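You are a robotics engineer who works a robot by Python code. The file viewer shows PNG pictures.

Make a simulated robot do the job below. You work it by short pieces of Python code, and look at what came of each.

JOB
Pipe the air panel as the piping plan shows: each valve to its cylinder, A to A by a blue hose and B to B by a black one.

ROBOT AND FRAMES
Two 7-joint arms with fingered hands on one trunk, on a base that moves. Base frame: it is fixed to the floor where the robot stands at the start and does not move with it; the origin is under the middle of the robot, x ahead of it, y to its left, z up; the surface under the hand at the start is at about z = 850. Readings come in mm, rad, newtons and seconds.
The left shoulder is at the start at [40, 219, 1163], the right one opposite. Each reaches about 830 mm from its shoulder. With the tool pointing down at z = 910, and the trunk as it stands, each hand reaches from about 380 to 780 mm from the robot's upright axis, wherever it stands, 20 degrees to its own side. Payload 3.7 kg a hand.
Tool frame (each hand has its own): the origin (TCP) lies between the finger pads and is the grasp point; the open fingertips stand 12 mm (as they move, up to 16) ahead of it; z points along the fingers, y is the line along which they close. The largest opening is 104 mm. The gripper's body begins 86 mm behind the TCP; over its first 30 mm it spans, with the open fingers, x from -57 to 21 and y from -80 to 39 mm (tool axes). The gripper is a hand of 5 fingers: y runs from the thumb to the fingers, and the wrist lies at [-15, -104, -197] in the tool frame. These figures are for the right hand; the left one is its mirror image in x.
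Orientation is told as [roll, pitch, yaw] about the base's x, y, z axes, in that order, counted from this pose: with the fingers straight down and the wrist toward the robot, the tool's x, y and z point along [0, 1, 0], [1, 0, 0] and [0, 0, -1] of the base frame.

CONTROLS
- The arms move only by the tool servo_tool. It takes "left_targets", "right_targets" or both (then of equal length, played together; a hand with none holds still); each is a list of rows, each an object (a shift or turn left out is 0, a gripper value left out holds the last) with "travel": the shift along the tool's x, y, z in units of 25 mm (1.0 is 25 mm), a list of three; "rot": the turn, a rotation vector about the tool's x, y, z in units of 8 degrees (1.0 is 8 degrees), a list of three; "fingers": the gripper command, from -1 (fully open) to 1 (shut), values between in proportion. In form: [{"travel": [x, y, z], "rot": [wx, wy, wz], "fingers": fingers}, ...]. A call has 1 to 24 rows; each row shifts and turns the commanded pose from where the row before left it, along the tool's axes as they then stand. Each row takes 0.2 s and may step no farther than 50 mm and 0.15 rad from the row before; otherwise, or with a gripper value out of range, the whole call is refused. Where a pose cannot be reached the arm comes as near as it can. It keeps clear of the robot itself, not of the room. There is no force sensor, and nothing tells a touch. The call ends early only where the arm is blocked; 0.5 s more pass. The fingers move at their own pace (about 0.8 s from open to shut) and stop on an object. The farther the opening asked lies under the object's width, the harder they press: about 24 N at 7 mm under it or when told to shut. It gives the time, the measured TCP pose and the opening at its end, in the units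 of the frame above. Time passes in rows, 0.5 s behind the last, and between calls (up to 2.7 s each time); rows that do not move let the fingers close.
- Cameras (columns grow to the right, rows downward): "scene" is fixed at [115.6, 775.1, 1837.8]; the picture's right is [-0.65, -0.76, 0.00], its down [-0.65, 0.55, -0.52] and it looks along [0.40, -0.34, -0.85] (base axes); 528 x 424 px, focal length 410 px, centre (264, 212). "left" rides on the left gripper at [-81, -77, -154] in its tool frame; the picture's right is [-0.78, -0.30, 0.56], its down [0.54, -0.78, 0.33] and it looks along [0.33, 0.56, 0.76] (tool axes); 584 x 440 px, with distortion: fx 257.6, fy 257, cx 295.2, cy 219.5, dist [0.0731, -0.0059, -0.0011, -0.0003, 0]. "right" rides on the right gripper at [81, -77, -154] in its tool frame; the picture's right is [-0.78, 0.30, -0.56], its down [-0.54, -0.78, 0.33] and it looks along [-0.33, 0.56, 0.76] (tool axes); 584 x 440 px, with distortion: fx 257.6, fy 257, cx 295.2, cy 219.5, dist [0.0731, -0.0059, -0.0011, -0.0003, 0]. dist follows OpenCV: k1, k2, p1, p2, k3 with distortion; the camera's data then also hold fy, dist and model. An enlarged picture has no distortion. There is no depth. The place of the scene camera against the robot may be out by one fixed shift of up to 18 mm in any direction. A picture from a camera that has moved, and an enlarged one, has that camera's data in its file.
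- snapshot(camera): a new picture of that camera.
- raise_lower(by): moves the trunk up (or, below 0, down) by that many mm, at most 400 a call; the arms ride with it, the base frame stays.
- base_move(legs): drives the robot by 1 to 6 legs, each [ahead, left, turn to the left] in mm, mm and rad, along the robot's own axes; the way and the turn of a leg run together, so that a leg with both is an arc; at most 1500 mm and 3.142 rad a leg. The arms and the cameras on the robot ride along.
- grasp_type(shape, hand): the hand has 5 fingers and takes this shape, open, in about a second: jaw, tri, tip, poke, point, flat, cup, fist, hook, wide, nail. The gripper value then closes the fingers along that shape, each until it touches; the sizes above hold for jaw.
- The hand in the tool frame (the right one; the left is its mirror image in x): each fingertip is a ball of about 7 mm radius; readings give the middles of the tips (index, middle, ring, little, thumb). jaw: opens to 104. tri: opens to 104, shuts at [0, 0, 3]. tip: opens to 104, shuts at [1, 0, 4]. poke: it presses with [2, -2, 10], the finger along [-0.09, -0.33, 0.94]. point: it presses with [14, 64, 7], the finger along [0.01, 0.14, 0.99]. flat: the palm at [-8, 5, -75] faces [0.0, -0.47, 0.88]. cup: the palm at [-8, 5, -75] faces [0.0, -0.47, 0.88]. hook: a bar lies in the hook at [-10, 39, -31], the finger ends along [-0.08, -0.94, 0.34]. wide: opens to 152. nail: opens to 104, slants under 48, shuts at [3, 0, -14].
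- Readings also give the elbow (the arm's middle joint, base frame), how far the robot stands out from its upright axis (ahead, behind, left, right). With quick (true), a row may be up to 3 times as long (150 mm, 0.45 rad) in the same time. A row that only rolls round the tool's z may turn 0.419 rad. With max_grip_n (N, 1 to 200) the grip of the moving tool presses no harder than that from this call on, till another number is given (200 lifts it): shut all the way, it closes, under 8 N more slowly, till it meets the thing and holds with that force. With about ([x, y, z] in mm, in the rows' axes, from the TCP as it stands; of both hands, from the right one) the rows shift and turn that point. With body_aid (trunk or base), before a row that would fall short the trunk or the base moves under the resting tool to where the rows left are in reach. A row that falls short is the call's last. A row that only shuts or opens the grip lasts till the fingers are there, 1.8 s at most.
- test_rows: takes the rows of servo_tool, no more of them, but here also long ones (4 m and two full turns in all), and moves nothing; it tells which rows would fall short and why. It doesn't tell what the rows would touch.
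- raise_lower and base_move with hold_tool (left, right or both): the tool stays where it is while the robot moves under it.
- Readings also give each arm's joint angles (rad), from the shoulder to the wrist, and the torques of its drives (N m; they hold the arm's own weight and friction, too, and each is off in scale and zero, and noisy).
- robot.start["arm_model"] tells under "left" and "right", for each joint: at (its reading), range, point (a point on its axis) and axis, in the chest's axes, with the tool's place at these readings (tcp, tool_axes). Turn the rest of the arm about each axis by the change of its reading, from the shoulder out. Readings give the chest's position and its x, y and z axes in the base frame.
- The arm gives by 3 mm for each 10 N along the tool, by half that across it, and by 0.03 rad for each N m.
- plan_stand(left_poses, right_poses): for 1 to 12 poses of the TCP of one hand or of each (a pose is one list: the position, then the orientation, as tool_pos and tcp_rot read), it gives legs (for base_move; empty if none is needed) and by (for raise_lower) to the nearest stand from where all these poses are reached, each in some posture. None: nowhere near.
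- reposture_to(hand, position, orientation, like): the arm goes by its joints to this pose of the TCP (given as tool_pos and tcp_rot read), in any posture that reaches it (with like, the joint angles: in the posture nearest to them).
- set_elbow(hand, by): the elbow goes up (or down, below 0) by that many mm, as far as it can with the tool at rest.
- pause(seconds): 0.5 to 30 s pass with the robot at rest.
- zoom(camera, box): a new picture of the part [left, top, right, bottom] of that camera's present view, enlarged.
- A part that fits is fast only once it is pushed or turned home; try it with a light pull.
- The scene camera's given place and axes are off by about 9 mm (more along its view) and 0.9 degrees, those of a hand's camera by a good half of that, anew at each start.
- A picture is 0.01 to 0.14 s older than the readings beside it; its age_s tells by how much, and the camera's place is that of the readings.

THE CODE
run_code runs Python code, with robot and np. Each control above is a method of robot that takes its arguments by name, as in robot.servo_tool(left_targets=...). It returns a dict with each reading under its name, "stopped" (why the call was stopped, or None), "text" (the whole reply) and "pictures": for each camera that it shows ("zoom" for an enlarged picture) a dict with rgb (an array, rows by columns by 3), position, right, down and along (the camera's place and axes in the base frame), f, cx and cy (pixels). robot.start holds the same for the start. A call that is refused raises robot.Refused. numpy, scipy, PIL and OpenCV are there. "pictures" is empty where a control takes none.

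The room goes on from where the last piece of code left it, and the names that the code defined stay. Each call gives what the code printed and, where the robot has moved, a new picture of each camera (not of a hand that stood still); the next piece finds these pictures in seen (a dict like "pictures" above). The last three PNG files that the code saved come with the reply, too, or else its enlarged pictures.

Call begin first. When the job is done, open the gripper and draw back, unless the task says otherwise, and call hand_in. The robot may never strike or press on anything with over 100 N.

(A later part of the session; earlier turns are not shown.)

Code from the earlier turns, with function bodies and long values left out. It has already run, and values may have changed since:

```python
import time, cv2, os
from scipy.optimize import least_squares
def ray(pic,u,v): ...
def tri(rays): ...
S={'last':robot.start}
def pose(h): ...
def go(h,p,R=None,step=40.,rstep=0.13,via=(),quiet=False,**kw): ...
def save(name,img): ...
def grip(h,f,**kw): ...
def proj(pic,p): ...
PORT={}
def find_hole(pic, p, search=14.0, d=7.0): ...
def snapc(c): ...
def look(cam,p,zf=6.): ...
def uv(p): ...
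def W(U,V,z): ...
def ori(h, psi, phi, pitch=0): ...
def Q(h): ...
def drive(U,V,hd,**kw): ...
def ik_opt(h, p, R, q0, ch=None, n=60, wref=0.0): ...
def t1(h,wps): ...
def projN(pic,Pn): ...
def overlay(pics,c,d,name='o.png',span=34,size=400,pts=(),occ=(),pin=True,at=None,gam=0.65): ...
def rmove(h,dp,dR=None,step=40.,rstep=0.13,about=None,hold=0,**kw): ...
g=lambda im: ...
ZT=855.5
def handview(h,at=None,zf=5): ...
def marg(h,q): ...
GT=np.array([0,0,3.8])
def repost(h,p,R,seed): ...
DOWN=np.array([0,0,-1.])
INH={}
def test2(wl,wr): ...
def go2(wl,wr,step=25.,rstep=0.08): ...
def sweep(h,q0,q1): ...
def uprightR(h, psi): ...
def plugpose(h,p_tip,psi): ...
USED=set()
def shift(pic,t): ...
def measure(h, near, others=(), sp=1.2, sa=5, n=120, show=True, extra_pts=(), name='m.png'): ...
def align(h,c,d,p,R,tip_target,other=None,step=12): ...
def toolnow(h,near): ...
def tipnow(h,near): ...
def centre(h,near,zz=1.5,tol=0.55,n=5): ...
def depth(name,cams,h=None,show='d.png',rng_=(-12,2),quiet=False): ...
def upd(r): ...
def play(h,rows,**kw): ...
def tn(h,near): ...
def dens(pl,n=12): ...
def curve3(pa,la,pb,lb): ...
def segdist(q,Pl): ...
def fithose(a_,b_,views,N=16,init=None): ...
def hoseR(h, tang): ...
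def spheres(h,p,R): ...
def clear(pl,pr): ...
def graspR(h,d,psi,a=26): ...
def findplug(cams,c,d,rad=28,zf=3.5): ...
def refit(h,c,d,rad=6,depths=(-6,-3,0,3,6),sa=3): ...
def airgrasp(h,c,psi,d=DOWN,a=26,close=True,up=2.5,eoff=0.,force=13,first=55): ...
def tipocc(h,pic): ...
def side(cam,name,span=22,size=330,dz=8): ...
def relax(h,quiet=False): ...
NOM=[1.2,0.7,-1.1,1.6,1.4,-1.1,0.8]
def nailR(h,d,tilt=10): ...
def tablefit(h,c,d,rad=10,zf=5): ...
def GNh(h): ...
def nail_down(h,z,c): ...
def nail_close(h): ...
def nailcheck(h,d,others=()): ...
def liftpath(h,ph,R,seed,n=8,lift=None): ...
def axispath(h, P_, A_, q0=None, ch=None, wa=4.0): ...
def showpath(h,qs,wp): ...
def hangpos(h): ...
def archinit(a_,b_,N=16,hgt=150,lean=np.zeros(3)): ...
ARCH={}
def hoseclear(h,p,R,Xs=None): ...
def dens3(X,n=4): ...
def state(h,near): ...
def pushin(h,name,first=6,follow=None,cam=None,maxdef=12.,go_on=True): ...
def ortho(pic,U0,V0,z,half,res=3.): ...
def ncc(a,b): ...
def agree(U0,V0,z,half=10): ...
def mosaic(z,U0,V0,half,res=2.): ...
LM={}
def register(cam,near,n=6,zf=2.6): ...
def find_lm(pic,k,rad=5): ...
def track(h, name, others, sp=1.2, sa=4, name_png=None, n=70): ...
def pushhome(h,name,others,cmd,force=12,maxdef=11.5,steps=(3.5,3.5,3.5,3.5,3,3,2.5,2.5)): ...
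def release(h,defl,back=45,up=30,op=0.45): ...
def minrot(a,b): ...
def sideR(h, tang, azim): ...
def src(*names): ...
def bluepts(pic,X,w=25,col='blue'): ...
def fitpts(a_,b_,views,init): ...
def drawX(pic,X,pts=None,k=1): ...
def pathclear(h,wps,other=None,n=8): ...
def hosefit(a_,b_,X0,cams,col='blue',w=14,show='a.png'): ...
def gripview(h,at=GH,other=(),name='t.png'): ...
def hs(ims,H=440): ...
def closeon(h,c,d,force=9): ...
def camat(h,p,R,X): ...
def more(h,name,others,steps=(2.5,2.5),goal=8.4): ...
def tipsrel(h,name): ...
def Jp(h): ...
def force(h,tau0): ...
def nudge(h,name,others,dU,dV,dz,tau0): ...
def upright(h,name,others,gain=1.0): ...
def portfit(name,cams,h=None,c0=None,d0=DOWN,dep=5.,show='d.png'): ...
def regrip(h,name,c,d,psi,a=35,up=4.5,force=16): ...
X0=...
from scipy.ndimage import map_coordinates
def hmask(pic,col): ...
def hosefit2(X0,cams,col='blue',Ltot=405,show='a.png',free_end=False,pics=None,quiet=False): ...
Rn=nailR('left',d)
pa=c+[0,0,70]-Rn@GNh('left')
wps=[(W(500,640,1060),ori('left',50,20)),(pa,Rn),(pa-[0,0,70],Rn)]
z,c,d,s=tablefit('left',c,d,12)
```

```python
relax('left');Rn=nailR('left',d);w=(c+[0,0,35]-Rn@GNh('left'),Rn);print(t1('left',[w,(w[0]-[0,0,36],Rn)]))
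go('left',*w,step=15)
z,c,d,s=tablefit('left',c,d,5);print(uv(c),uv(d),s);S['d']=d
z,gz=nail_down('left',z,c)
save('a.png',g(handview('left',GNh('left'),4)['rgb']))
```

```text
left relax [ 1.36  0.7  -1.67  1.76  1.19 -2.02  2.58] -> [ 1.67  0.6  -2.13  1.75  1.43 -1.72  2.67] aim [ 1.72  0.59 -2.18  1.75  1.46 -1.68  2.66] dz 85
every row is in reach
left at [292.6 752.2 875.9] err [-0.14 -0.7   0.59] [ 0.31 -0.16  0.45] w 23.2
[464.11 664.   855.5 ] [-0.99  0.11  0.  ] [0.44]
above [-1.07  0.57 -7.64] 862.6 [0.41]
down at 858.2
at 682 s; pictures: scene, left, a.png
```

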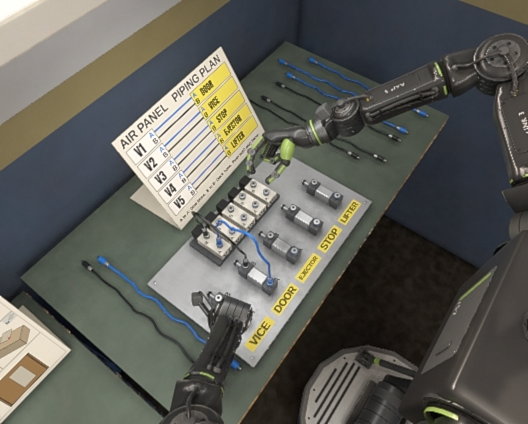

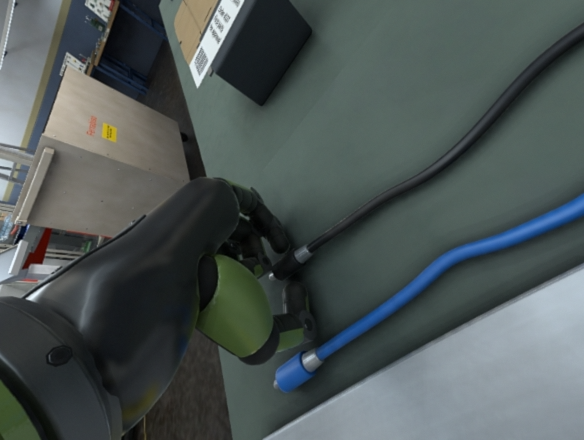

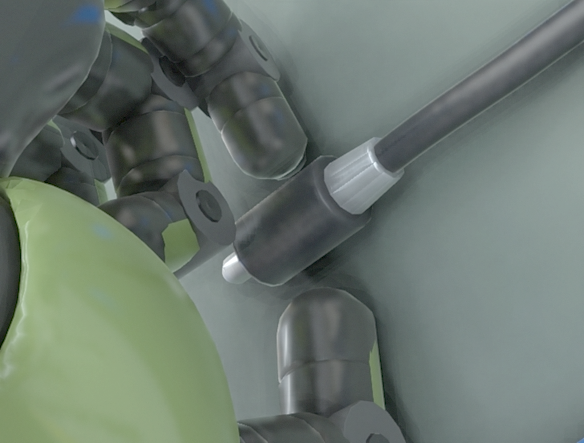

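```python
nail_close('left')
def liftpath(pts):return [(W(U,V,z),ori('left',ps,ph)) for U,V,z,ps,ph in pts]
wps=liftpath([(510,665,1000,80,-15),(590,660,1130,65,-25),(650,655,1200,30,-45),(700,640,1290,-5,-62),(730,620,1410,-30,-70)])
print(t1('left',wps));print(t1('left',wps+[(W(745,480,1410),ori('left',-35,-70)),(W(735,380,1410),ori('left',-35,-70))]))
```

```text
w 9.5
w 8.2 [-3.8, 8.2, -14.3] [-2.8, -15.6, -15.7]
every row is in reach
left hand would fall short: row 7 (row 7: the arm is stretched; short by 33.0 mm and 0.0 rad; no clear posture reaches the last pose from here; it does with the base 100.0 mm ahead and 0.0 to the left; it does with the tool turned
at 687 s; pictures: scene, left, t.png
```

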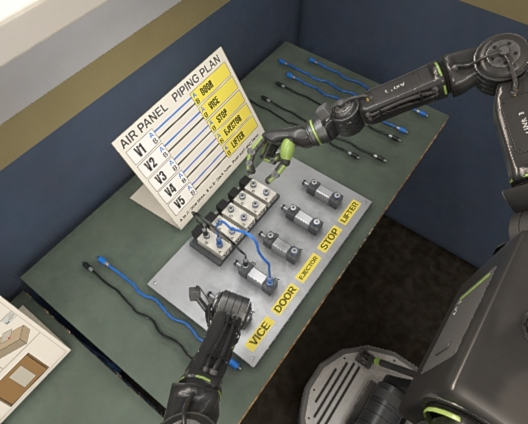

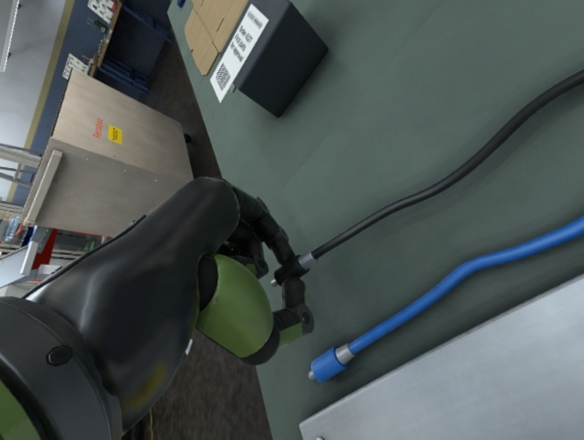

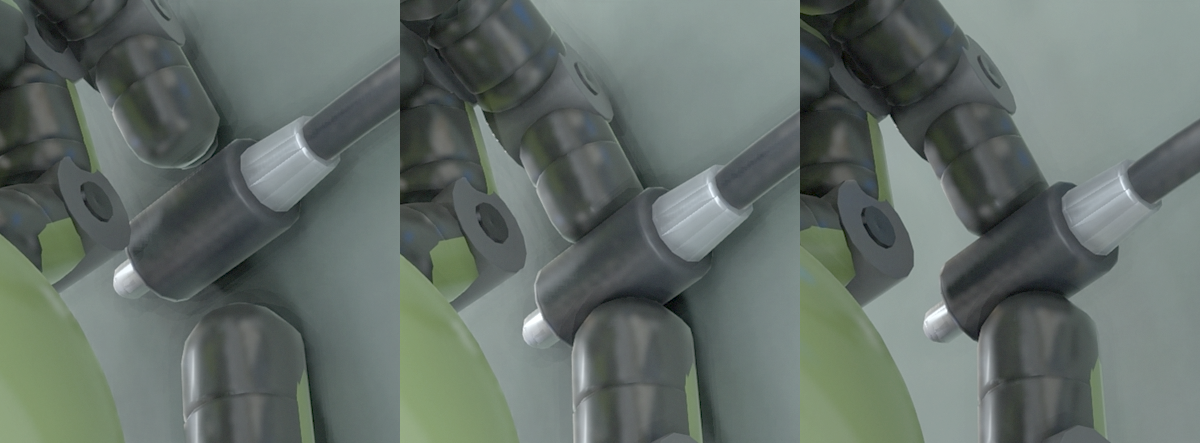

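```python
wps=liftpath([(510,665,1000,80,-15),(590,660,1130,65,-25),(650,660,1200,30,-45),(700,655,1290,-5,-62),(715,650,1400,-25,-68)])
print(t1('left',wps))
ims=[]
for w in wps[1:]:
    go('left',*w,via=[wps[0]] if w is wps[1] else (),step=22,rstep=0.08);ims.append(g(handview('left',GNh('left'),5)['rgb'])[:,92:492])
    if S['last']['left_grip_width']<3.5:break
print(Q('left'));save('t.png',hs(ims,330))
```

```text
every row is in reach
left at [ 420.4  779.  1130.6] err [ 0.95 -0.43 -0.6 ] [-0.13  0.22 -0.01] w 8.2
left at [ 479.3  793.3 1200.5] err [ 0.42 -0.85 -0.5 ] [-0.31 -0.22  0.  ] w 8.3
left at [ 528.9  797.9 1289.1] err [0.62 1.25 0.9 ] [0.16 0.14 0.01] w 8.3
left at [ 546.7  798.4 1402.2] err [-1.43 -0.65 -2.2 ] [ 0.05 -0.01  0.06] w 8.3
[ 2.29  0.35 -1.97  1.1   1.05 -1.23 -0.09]
at 699 s; pictures: scene, left, t.png
```

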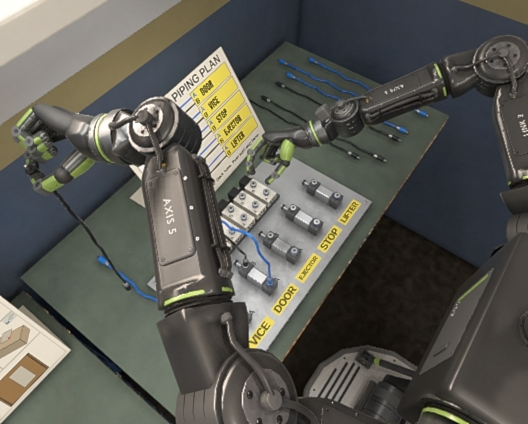

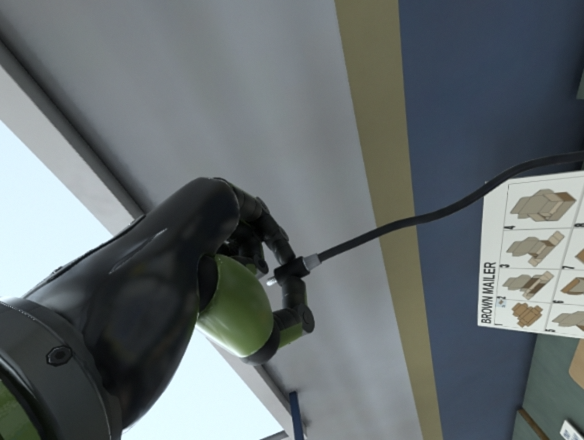

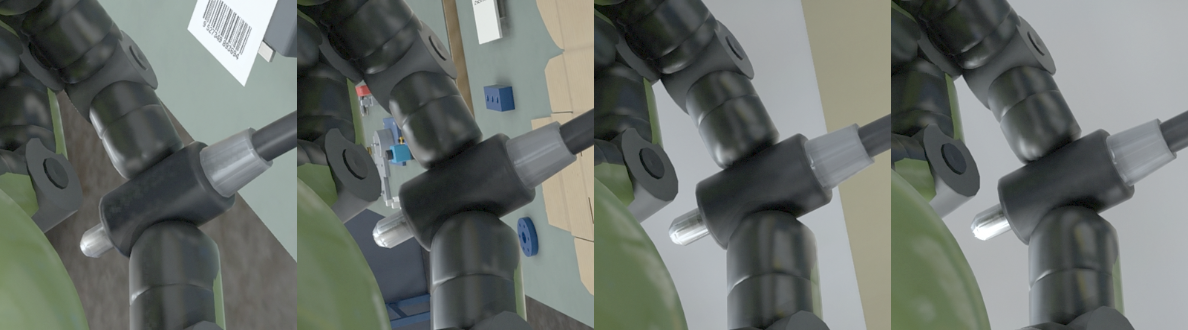

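```python
drive(35,345,0);upd(robot.pause(seconds=2))
print(uv(hangpos('left')),uv(pose('left')[0]),uv(pose('right')[0]))
hp_=hangpos('left');zr=look('right',hp_,3);zs=look('scene',hp_,4);save('a.png',hs([g(zr['rgb']),g(zs['rgb'])]))
for U in (715,730,745):
    for z_ in (1400,):
        print(U,t1('left',liftpath([(U,500,z_,-30,-68),(U,420,z_,-35,-68),(U-10,380,z_,-38,-68)])))
print(t1('left',liftpath([(660,560,1560,-30,-75),(660,360,1560,-35,-75)])))
```

```text
base [ 39.37 348.03] 0.1 None
[708.44 588.98 957.94] [ 716.49  606.42 1401.8 ] [ 607.88  239.49 1098.9 ]
715 every row is in reach
730 every row is in reach
745 every row is in reach
left hand would fall short: row 2 (row 2: the arm would meet the robot's body; short by 56.0 mm and 0.017 rad; no clear posture reaches the last pose from here; it does with the base 71.0 mm ahead and -71.0 to the left; it does wi
at 705 s; pictures: scene, right, left, a.png
```

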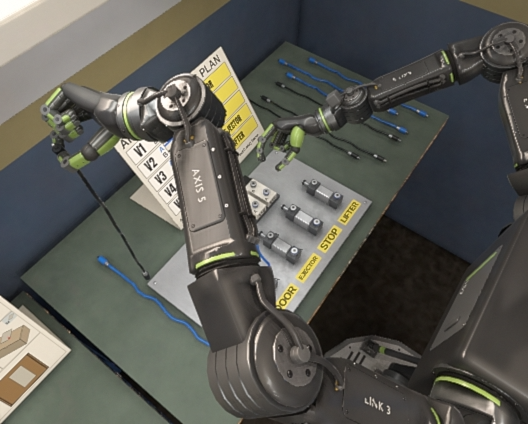

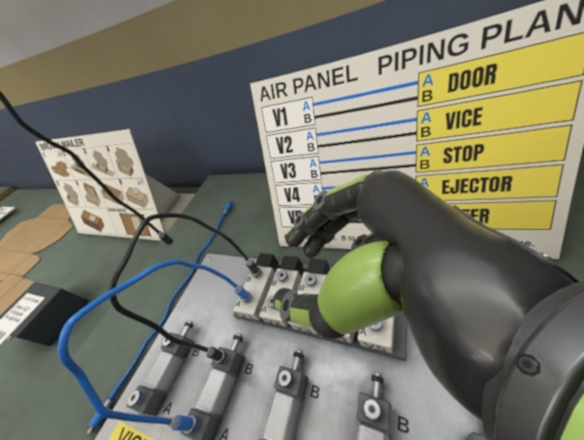

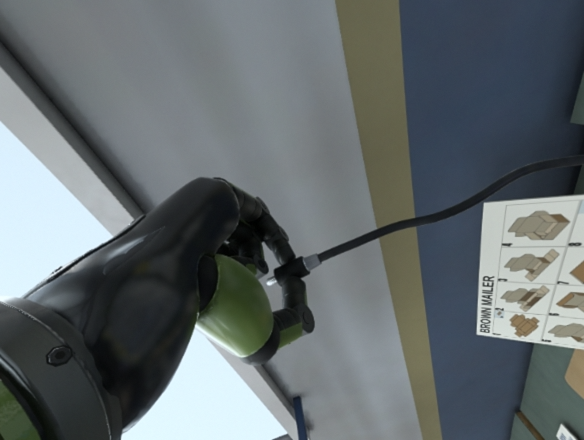

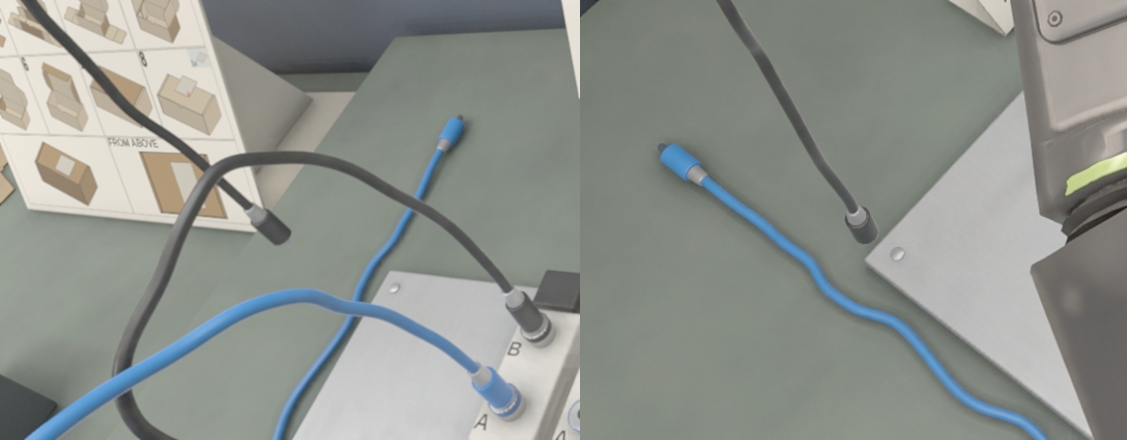

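```python
k=zr['rgb'].shape[0]/440
c,e=tri([ray(zr,274*k,228*k),ray(zs,(862-580)*424/440,227*424/440)]);print(uv(c),e)
c,d=findplug(['right','scene'],c,DOWN,rad=6)
off=c-pose('left')[0];print('offset from TCP',uv(off))
near=PORT['V2B']
for psi in (-10,5,20):
    Rg=graspR('right',DOWN,psi,46);Ri=graspR('right',DOWN,psi,34);cg=near+W(0,-12,75)
    wps=[(cg-W(0,45,0)-Rg@GT,Rg),(cg-Rg@GT,Rg),(near+[0,0,5]-Ri@GT,Ri)]
    print(psi,t1('right',wps),pathclear('right',wps),ik_opt('right',*wps[-1],np.array(NOM)))
print(Q('right'))
```

```text
[702.13 589.32 959.3 ] [0.33386423347410055, 0.33386423347428745]
[701.06 588.87 962.57] [-0.01  0.   -1.  ] [0.44, 0.39] [0.5 0.5]
offset from TCP [ -15.43  -17.55 -439.23]
-10 every row is in reach [(249, 98), (219, 54), (219, 37)] (array([ 1.07,  0.32, -1.23,  1.24,  0.66, -0.8 ,  1.39]), True)
5 every row is in reach [(265, 98), (236, 54), (236, 37)] (array([ 1.1 ,  0.31, -1.2 ,  1.09,  1.1 , -0.69,  0.81]), True)
20 every row is in reach [(276, 98), (252, 54), (252, 37)] (array([ 1.14,  0.23, -1.16,  0.82,  1.56, -0.77,  0.15]), True)
[ 2.09  0.79 -2.41  1.73  0.39  0.11  2.62]
at 705 s; pictures: scene, f.png
```

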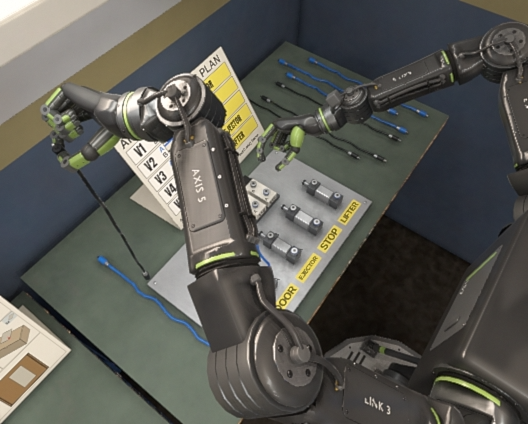

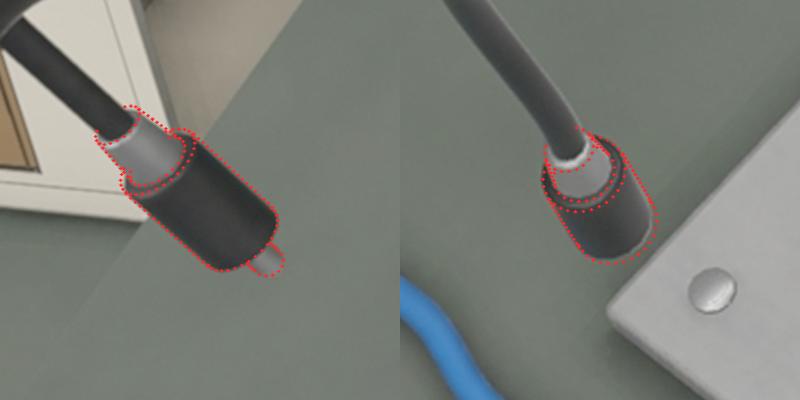

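```python
relax('right')
wps=liftpath([(750,520,1420,-28,-68),(752,400,1420,-30,-68),(730,372,1418,-30,-68),(700,370,1416,-30,-68)])
print(t1('left',wps),pathclear('left',wps))
go('left',*wps[-1],via=wps[:-1],step=14);upd(robot.pause(seconds=2.5))
Rg=graspR('right',DOWN,0,46);w=(W(680,275,1010),Rg);print(t1('right',[w]),pathclear('right',[w]))
go('right',*w,step=25);relax('right')
c=pose('left')[0]+off;z,c,d,s=refit('right',c,DOWN,20,(-16,-8,0,8,16));print(uv(c),uv(d),s);overlay([z],c,d)
```

```text
right relax [ 2.09  0.79 -2.41  1.73  0.39  0.11  2.62] -> [ 2.09  0.79 -2.41  1.73  0.39  0.11  2.62] aim [ 2.08  0.79 -2.4   1.73  0.33  0.11  2.67] dz -2
left hand would fall short: row 2, 3 (row 2: the arm would meet the robot's body; short by 43.0 mm and 0.017 rad; another posture of the arm reaches the last pose; with body_aid the robot looks for a place from which the rows are  [(225, 255), (137, 273), (112, 303), (105, 309)]
  !! left hand out of reach, approached as far as the arm can: row 14 (row 14: the arm is stretched; short by 15.0 mm and 0.0 rad)
Traceback (most recent call last):
  File "code185", line 4, in <module>
    go('left',*wps[-1],via=wps[:-1],step=14);upd(robot.pause(seconds=2.5))
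    ~~^^^^^^^^^^^^^^^^^^^^^^^^^^^^^^^^^^^^^^
  File "code4", line 31, in go
    r=play(h,mkrows(p0,R_0,list(via)+[(p,R)],step,rstep),**kw)
  File "code77", line 13, in play
    raise RuntimeError('move ended early: %s %s'%(r['stopped'],S['warn']))
RuntimeError: move ended early: None ['left hand out of reach, approached as far as the arm can: row 14 (row 14: the arm is stretched; short by 15.0 mm and 0.0 rad)']
at 708 s; pictures: scene, left
```

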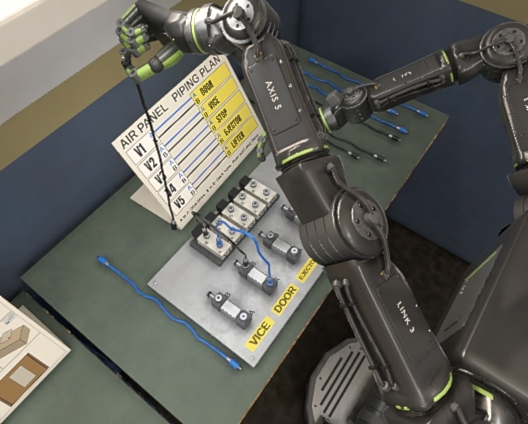

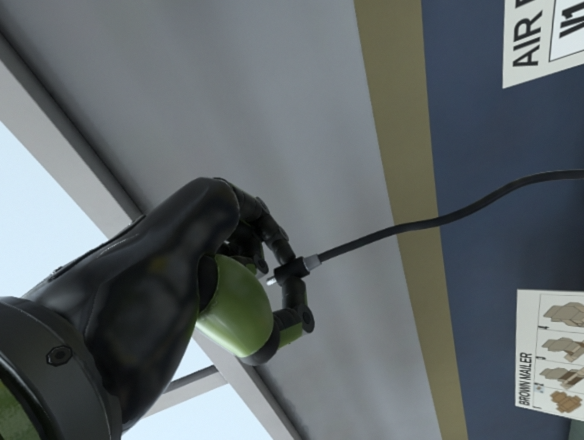

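```python
def gos(h,wps,**kw):
    tx=t1(h,wps)
    if 'every row' not in tx:raise RuntimeError(tx)
    return go(h,*wps[-1],via=wps[:-1],**kw)
print(uv(pose('left')[0]),Q('left'))
for ps,ph in ((-40,-68),(-50,-68),(-45,-60),(-55,-60)):
    wps=liftpath([(745,450,1415,ps,ph),(745,400,1415,ps,ph),(728,372,1415,ps,ph),(700,370,1416,ps,ph)])
    print(ps,ph,t1('left',wps)[:120],pathclear('left',wps))
```

```text
[ 751.79  440.56 1419.3 ] [ 2.11 -0.29 -1.74  0.2   1.03 -1.16 -0.43]
-40 -68 every row is in reach [(164, 270), (149, 270), (126, 284), (125, 294)]
-50 -68 every row is in reach [(164, 265), (174, 265), (150, 273), (150, 280)]
-45 -60 every row is in reach [(164, 288), (177, 293), (155, 303), (155, 311)]
-55 -60 every row is in reach [(164, 285), (202, 289), (180, 295), (180, 300)]
at 711 s; pictures: scene
```

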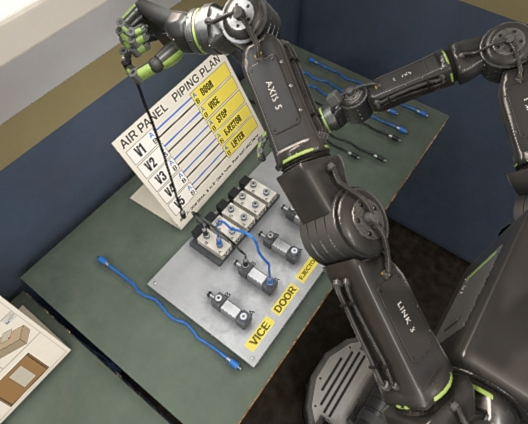

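```python
wps=liftpath([(745,445,1416,-45,-68),(745,400,1416,-45,-68),(728,372,1416,-45,-68),(700,370,1416,-45,-68)])
gos('left',wps,step=8,rstep=0.04);upd(robot.pause(seconds=3))
Rg=graspR('right',DOWN,0,46);w=(W(680,275,1010),Rg);print(pathclear('right',[w]))
gos('right',[w],step=25);relax('right')
c=hangpos('left')+W(-7,0,4);z,c,d,s=refit('right',c,DOWN,25,(-16,-8,0,8,16));print(uv(c),uv(d),s);overlay([z],c,d)
```

```text
left at [ 594.7  523.1 1413.8] err [ 0.74 -1.23  2.2 ] [ 0.29  0.16 -0.11] w 8.6
[(137, 124)]
right at [ 597.9  425.5 1010.6] err [ 0.05 -0.68 -0.6 ] [-0.1   0.15  0.2 ] w 30.5
right relax [ 1.84  0.49 -2.39  1.35  0.4   0.11  2.59] -> [ 1.84  0.49 -2.39  1.35  0.4   0.11  2.59] aim [ 1.84  0.48 -2.38  1.35  0.35  0.11  2.65] dz 0
[673.21 379.11 963.15] [-0.04  0.02 -1.  ] [0.33]
at 721 s; pictures: scene, right, left, o.png
```

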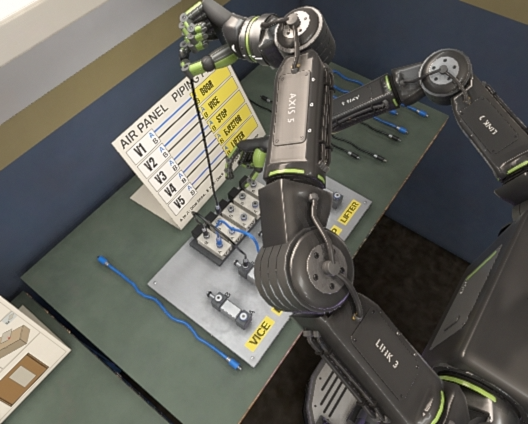

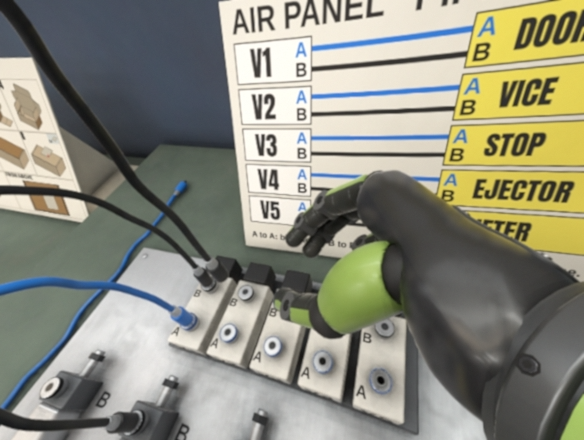

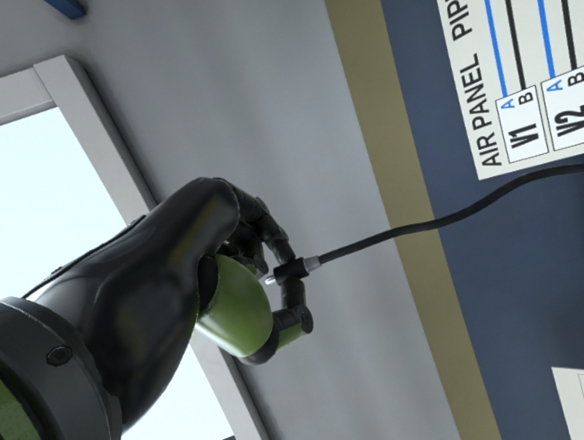

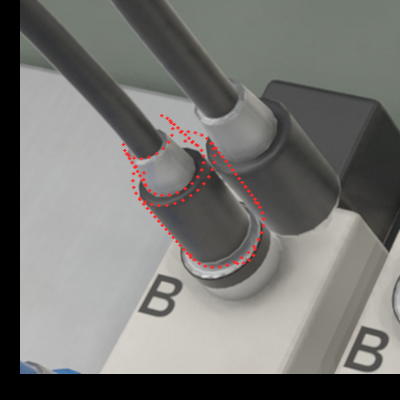

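```python
p,R=pose('right');q1,ok=ik_opt('right',p,R,np.array(NOM));print(q1,ok);sweep('right',Q('right'),q1)
c=hangpos('left')+W(-7,0,4);print(uv(c))
zr=look('right',c,5);zs=look('scene',c,6);save('a.png',hs([g(zr['rgb']),g(zs['rgb'])]))
```

```text
[ 1.08  0.58 -1.04  1.35  1.28 -0.73  0.85] True
hand [592. 210. 995.] [ 745.  331. 1192.] elbow [ 329.  -33. 1106.] [ 367.  -11. 1289.]
[679.28 357.73 973.76]
at 721 s; pictures: a.png
```

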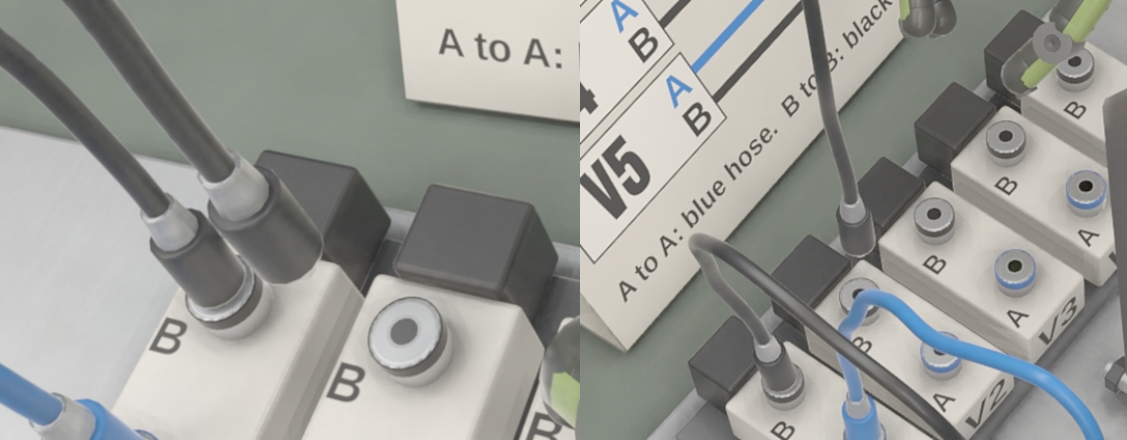

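```python
k=zr['rgb'].shape[0]/440
c,e=tri([ray(zr,266*k,225*k),ray(zs,(857-580)*424/440,233*424/440)]);print(uv(c),e)
w=(W(670,245,1030),Rg);gos('right',[w],step=25)
repost('right',*w,np.array(NOM))
gos('right',[(W(680,290,1010),Rg)],step=25)
c,d=findplug(['right','scene'],c,DOWN,rad=5);print(Q('right'))
```

```text
[676.79 361.39 973.93] [0.6749217556965146, 0.6749217556964362]
right at [ 594.1  392.  1030.2] err [ 1.06  1.33 -0.2 ] [ 0.14 -0.14 -0.38] w 30.5
like True [ 1.09  0.66 -1.01  1.41  1.34 -0.77  0.82]
right q [ 1.06  0.66 -0.96  1.41  1.33 -0.79  0.81] err [0.56 0.53 1.  ] [ 0.   -0.06  0.08] None
right at [ 594.5  439.8 1010.3] err [-0.02 -0.38 -0.3 ] [ 0.14 -0.14  0.08] w 30.5
[676.86 360.36 976.68] [ 0.01 -0.01 -1.  ] [0.43, 0.45] [0.5 0.5]
[ 1.06  0.54 -1.    1.34  1.23 -0.76  0.87]
at 726 s; pictures: scene, right, f.png
```

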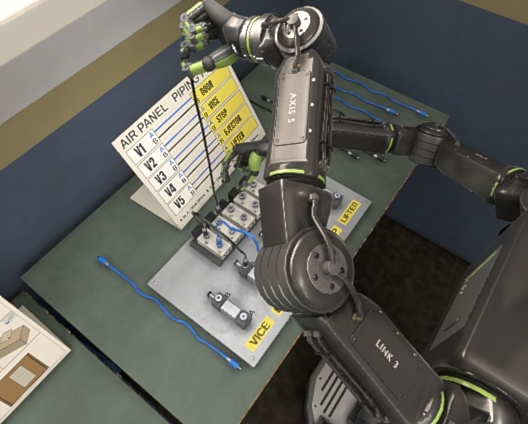

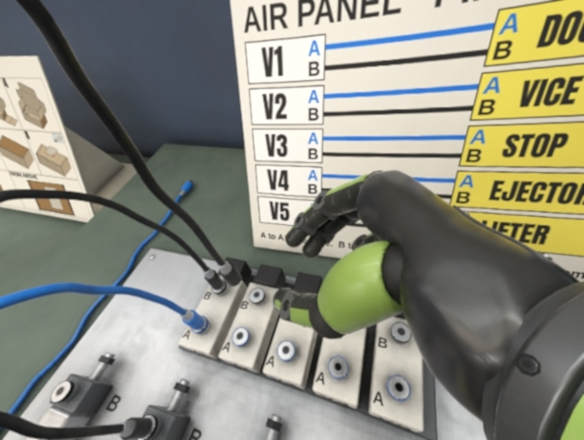

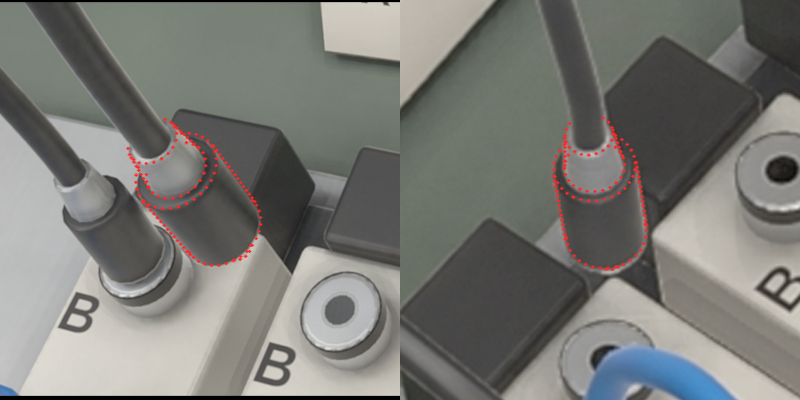

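```python
res=airgrasp('right',c,0,DOWN,a=46,eoff=-0.3,up=3.5,force=9,first=45)
print(Q('right'))
```

```text
right at [587.1 462.2 980.3] err [-0.9  -1.5  -0.98] [ 0.07 -0.1   0.08] w 30.5
[679.03 363.15 971.2 ] [ 0.   -0.03 -1.  ] [0.45]
[677.89 361.66 974.9 ] [-0.    0.01 -1.  ] [0.47]
off e,y,d [-1.6  0.1  1.3] [0.43]
off e,y,d [-0.   0.5  1.6] [0.44]
[[8.5, 6.3, 4.3], [-8.8, 10.0, 2.6], [-25.8, -3.9, -64.8], [-36.7, -5.0, -69.8], [0.4, -12.4, 2.6]]
right in hand [-4.64  0.85  7.35] [-0.54 -0.07  0.84] a=32.6 [0.45] w 5.8
[ 1.04  0.39 -1.06  1.28  1.07 -0.69  0.98]
at 733 s; pictures: scene, right, o.png, ih_right.png
```

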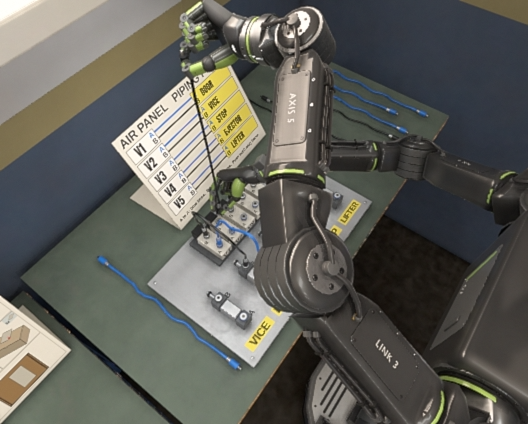

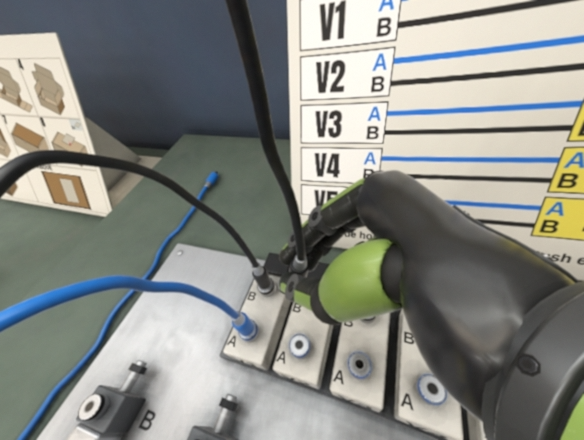

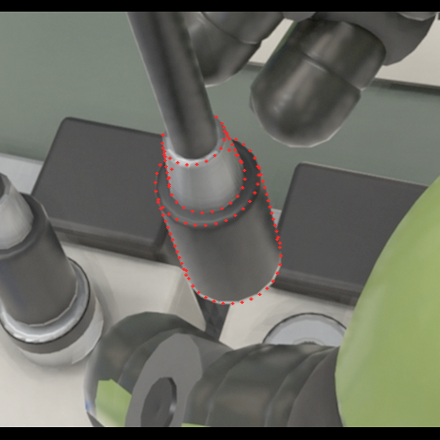

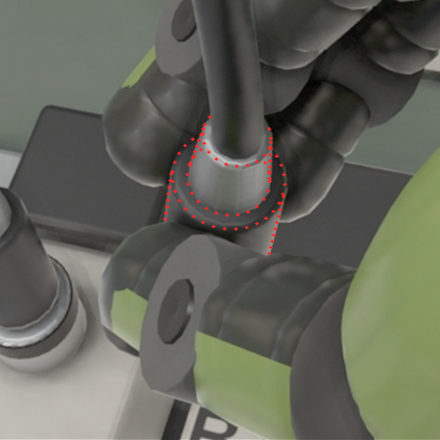

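```python
def carry(h,name,psi,hgt=7,slack=4,step=8):
    o='left' if h=='right' else 'right';pg,Rg=plugpose(h,PORT[name]+[0,0,hgt],psi);p,R=pose(h);ct,dt=INH[h]
    dp=(pg+Rg@(ct-21*dt))-(p+R@(ct-21*dt));po,Ro=pose(o);w={h:[(pg,Rg)],o:[(po+dp-[0,0,slack],Ro)]}
    tx=test2(w['left'],w['right'])
    if 'every row' not in tx:raise RuntimeError(tx)
    go2(w['left'],w['right'],step=step,rstep=0.04)
near=PORT['V2B'];carry('right','V2B',0)
c,d,p,R=measure('right',near,['scene'])
```

```text
left [ 704.  373. 1378.] err [ 0.4  1.1 -1. ] [-0.1 -0.1  0. ] w 8.3 [ 2.13  0.05 -1.65  1.09  0.92 -1.26 -0.09]
right [684. 358. 947.] err [ 0.3 -0.4 -0.1] [0.1 0.  0.4] w 5.8 [ 1.06  0.34 -1.14  1.27  0.78 -0.79  1.1 ]
 reg right [-1.15 -0.85 -0.86] ['v2B', 'V2A', 'v2A', 'v1B', 'v3A', 'v1A'] res 0.6
right in hand [-2.44  0.18  3.44] [-0.51  0.03  0.86] [0.44, 0.42] w 5.8 | tip-port [ 0.75  0.57 10.75] tilt [5.8 1.8]
at 735 s; pictures: scene, right, left, m.png
```

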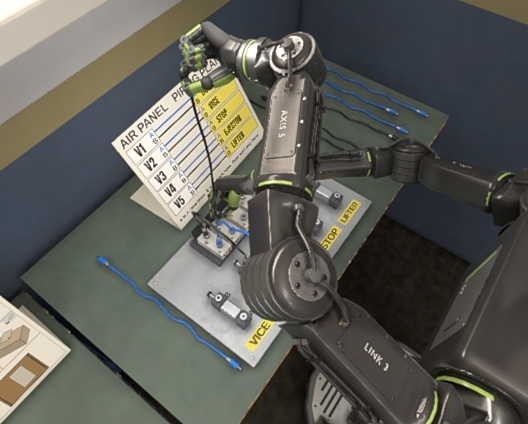

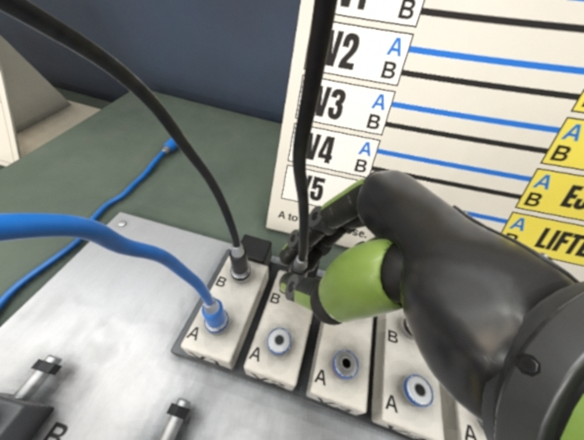

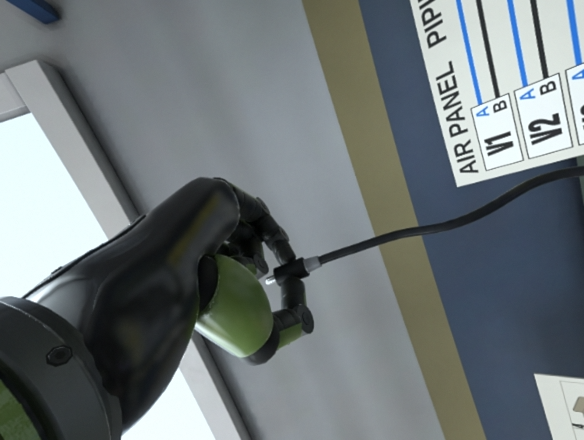

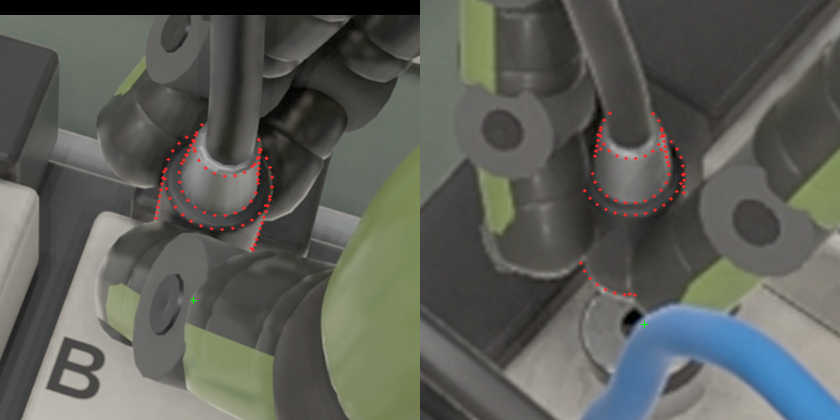

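```python
rmove('left',[0,0,-6],step=6)
align('right',c,d,p,R,near+[0,0,3.5])
rmove('left',[0,0,-8],step=6)
c,d,p,R=measure('right',near,['scene'])
c,d,p,R=measure('right',near,[],name='m2.png')
```

```text
reg right [-0.67  0.02 -0.34] ['v2B', 'V2A', 'v2A', 'v1B', 'v3A', 'v1A'] res 1.0
right in hand [-2.61  0.12  3.62] [-0.49 -0.01  0.87] [0.45, 0.41] w 3.9 | tip-port [-0.44 -0.28  2.69] tilt [-2.4  1.4]
 reg right [-0.67  0.02 -0.34] ['v2B', 'V2A', 'v2A', 'v1B', 'v3A', 'v1A'] res 1.0
right in hand [-3.52  0.25  5.53] [-0.47 -0.1   0.88] [0.49] w 3.9 | tip-port [-2.26  0.25  0.75] tilt [-7.7  2.3]
at 738 s; pictures: scene, right, left, m.png, m2.png
```

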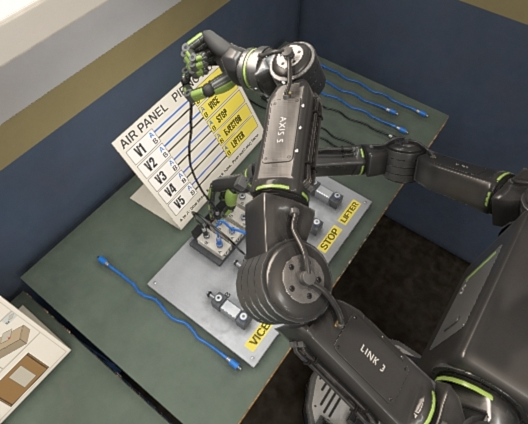

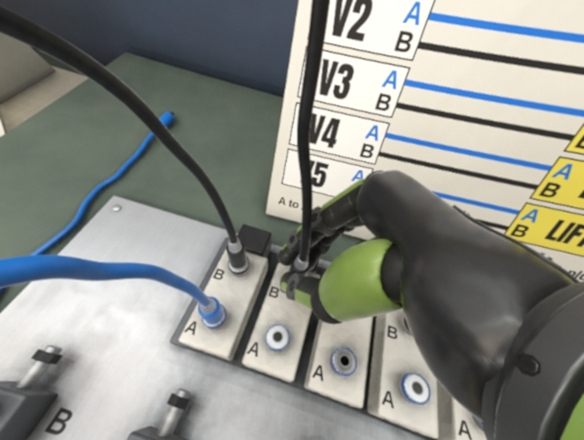

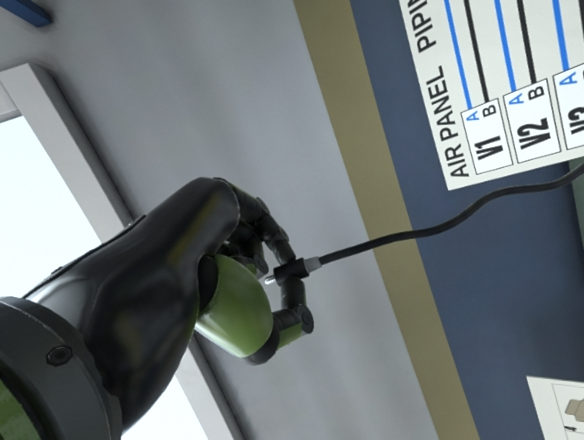

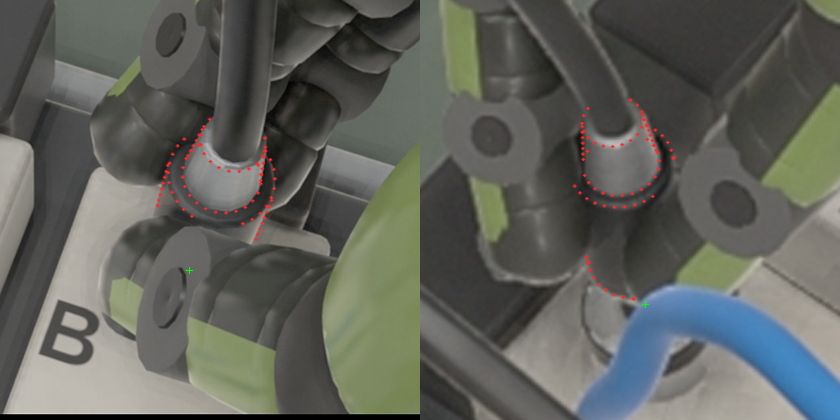

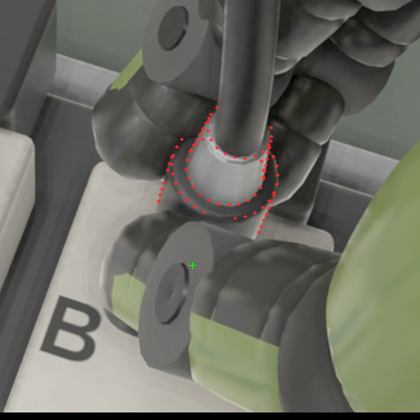

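```python
print(S['last']['right_fingertips']);tipsrel('right','V2B')
p,R=pose('right');zr=look('right',p+R@GT,6);zs=look('scene',p+R@GT,6)
overlay([zr,zs],near+[0,0,22],None,span=24,size=560,name='a.png',gam=0.5)
for it in range(2):
    INH['right']=(np.array([-3.,0.2,4.5]),np.array([-0.48,-0.05,0.876]))
    c,d,p,R=measure('right',near,['scene'],sp=1.5,sa=7,n=250)
```

```text
[[9.6, 5.5, 3.8], [-7.5, 11.5, 3.9], [-25.8, -3.9, -64.8], [-36.7, -5.0, -69.8], [0.4, -10.6, 2.8]]
index [ 6.1  9.8 29. ] r 11.5
middle [11.7 -4.9 20. ] r 12.7
ring [ -2.5 -55.5  70.4] r 55.6
little [ -3.7 -67.4  69.2] r 67.5
thumb [-10.2   1.5  25.8] r 10.3
 reg right [-0.67  0.02 -0.34] ['v2B', 'V2A', 'v2A', 'v1B', 'v3A', 'v1A'] res 1.0
right in hand [-2.7   0.72  3.95] [-0.47  0.02  0.88] [0.46, 0.39] w 3.9 | tip-port [0.74 0.12 2.33] tilt [-0.7  2.2]
 reg right [-0.67  0.02 -0.34] ['v2B', 'V2A', 'v2A', 'v1B', 'v3A', 'v1A'] res 1.0
right in hand [-2.81  1.19  4.07] [-0.48  0.05  0.88] [0.44, 0.41] w 3.9 | tip-port [1.82 0.02 2.16] tilt [1.  2.1]
at 738 s; pictures: a.png, m.png
```

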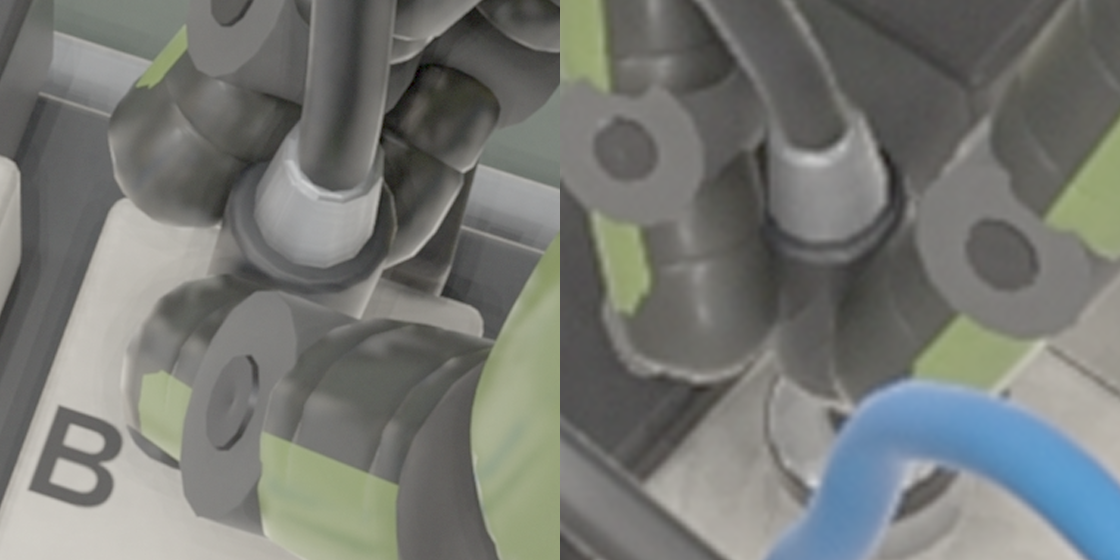

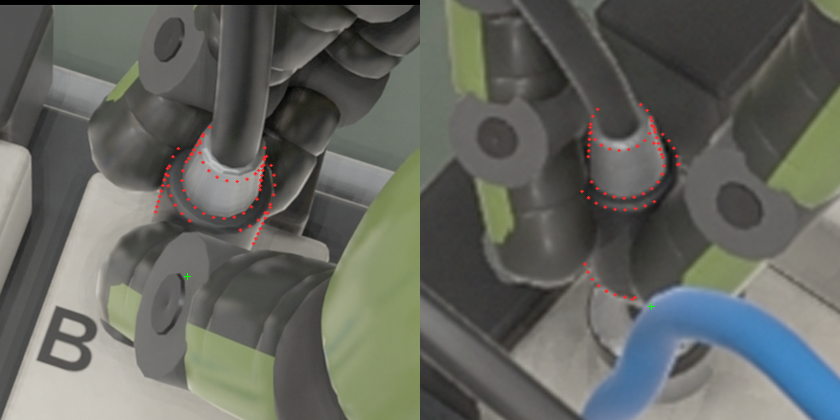

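```python
def sceneres(near,rad=130):
    out=[];pics=[]
    cand=[(k,PORT[k]) for k in PORT if k not in USED]+[(k,W(*l[:3])) for k,l in LM.items()]
    for nm,p in sorted(cand,key=lambda t:np.linalg.norm(t[1]-near)):
        if np.linalg.norm(p-near)>rad:break
        z=None
        for q in pics:
            w=proj(q,p)
            if 50<w[0]<478 and 50<w[1]<374:z=q;break
        if z is None:z=look('scene',p,6);pics.append(z)
        try:
            if nm in PORT:
                b=find_hole(z,p,7);u=b[1] if b is not None and 5.8<b[2]<7.4 else None
            else:u=find_lm(z,nm)
        except Exception as ex:u=None
        if u is not None:
            s=((p-z['position'])@z['along'])/z['f'];e=(proj(z,p)-u)*s;out.append((nm,z['right']*e[0]+z['down']*e[1],e))
    return out
o_=sceneres(near,200)
for nm,t,e in o_:print(nm,uv(t).round(1),e.round(1))
```

```text
v3B [ 0.1  0.1 -0. ] [-0.1  0. ]
v2A [ 0.1  0.2 -0.1] [-0.2  0.1]
v1B [ 0.1  0.1 -0. ] [-0.1  0. ]
v1A [ 0.   0.1 -0.1] [-0.1  0.1]
v4B [ 0.1  0.1 -0. ] [-0.1  0. ]
V4B [-0. -0.  0.] [ 0. -0.]
pviceB [-0.1 -0.2  0.1] [ 0.2 -0.2]
at 738 s; pictures: 2296_zoom.png, 2297_zoom.png, 2298_zoom.png
```

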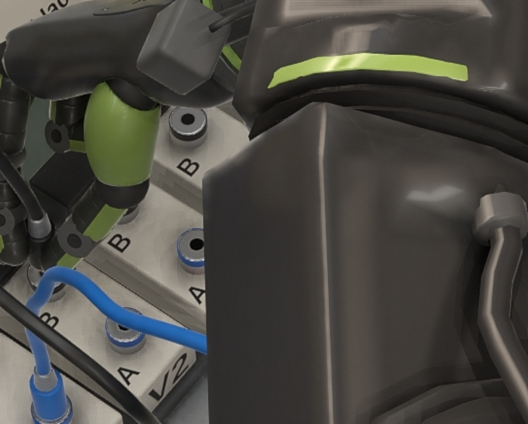

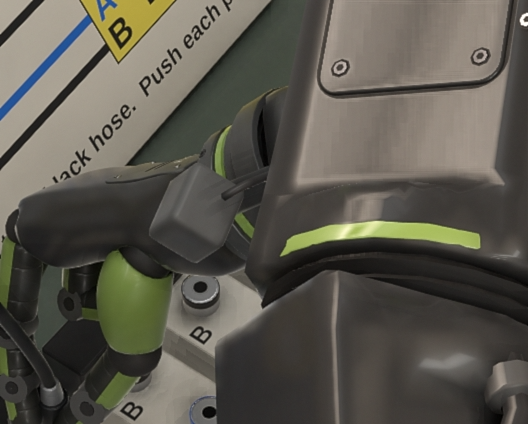

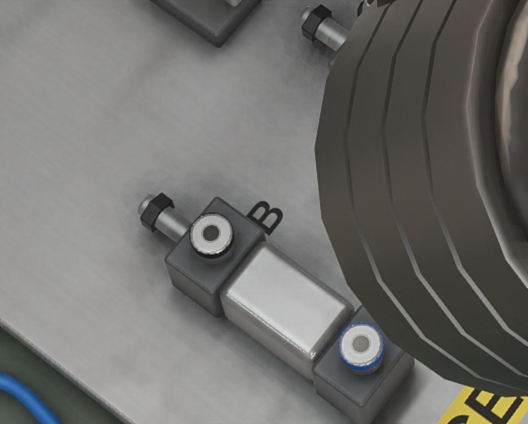

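```python
INH['right']=(np.array([-2.7,0.4,3.85]),np.array([-0.48,0.0,0.877]))
t,cmd=pushin('right','V2B',go_on=False)
S['tau0']=np.array(S['last']['right_joint torques'][:4])
c,d,p,R,s=track('right','V2B',['scene'],name_png='m.png');print(uv(c+20.5*d-near),np.degrees(uv(d)[:2]),s,INH['right'],S['last']['right_fingertips'])
```

```text
centred [-0.02 -0.06  2.44] 0
cmd -3.6 [ 0.53  0.04 -2.38] [17.99, 0.01, 4.11, 1.98] 4.2
first step: not clearly in
[ 0.29 -0.12 -1.52] [-0.75  1.15] [0.42, 0.39] (array([-2.1 , -0.05,  3.08]), array([-0.49,  0.02,  0.87])) [[9.6, 5.5, 3.8], [-10.0, 9.6, 2.6], [-25.8, -3.9, -64.8], [-36.7, -5.0, -69.8], [1.3, -11.0, 3.2]]
at 740 s; pictures: scene, right, m.png
```

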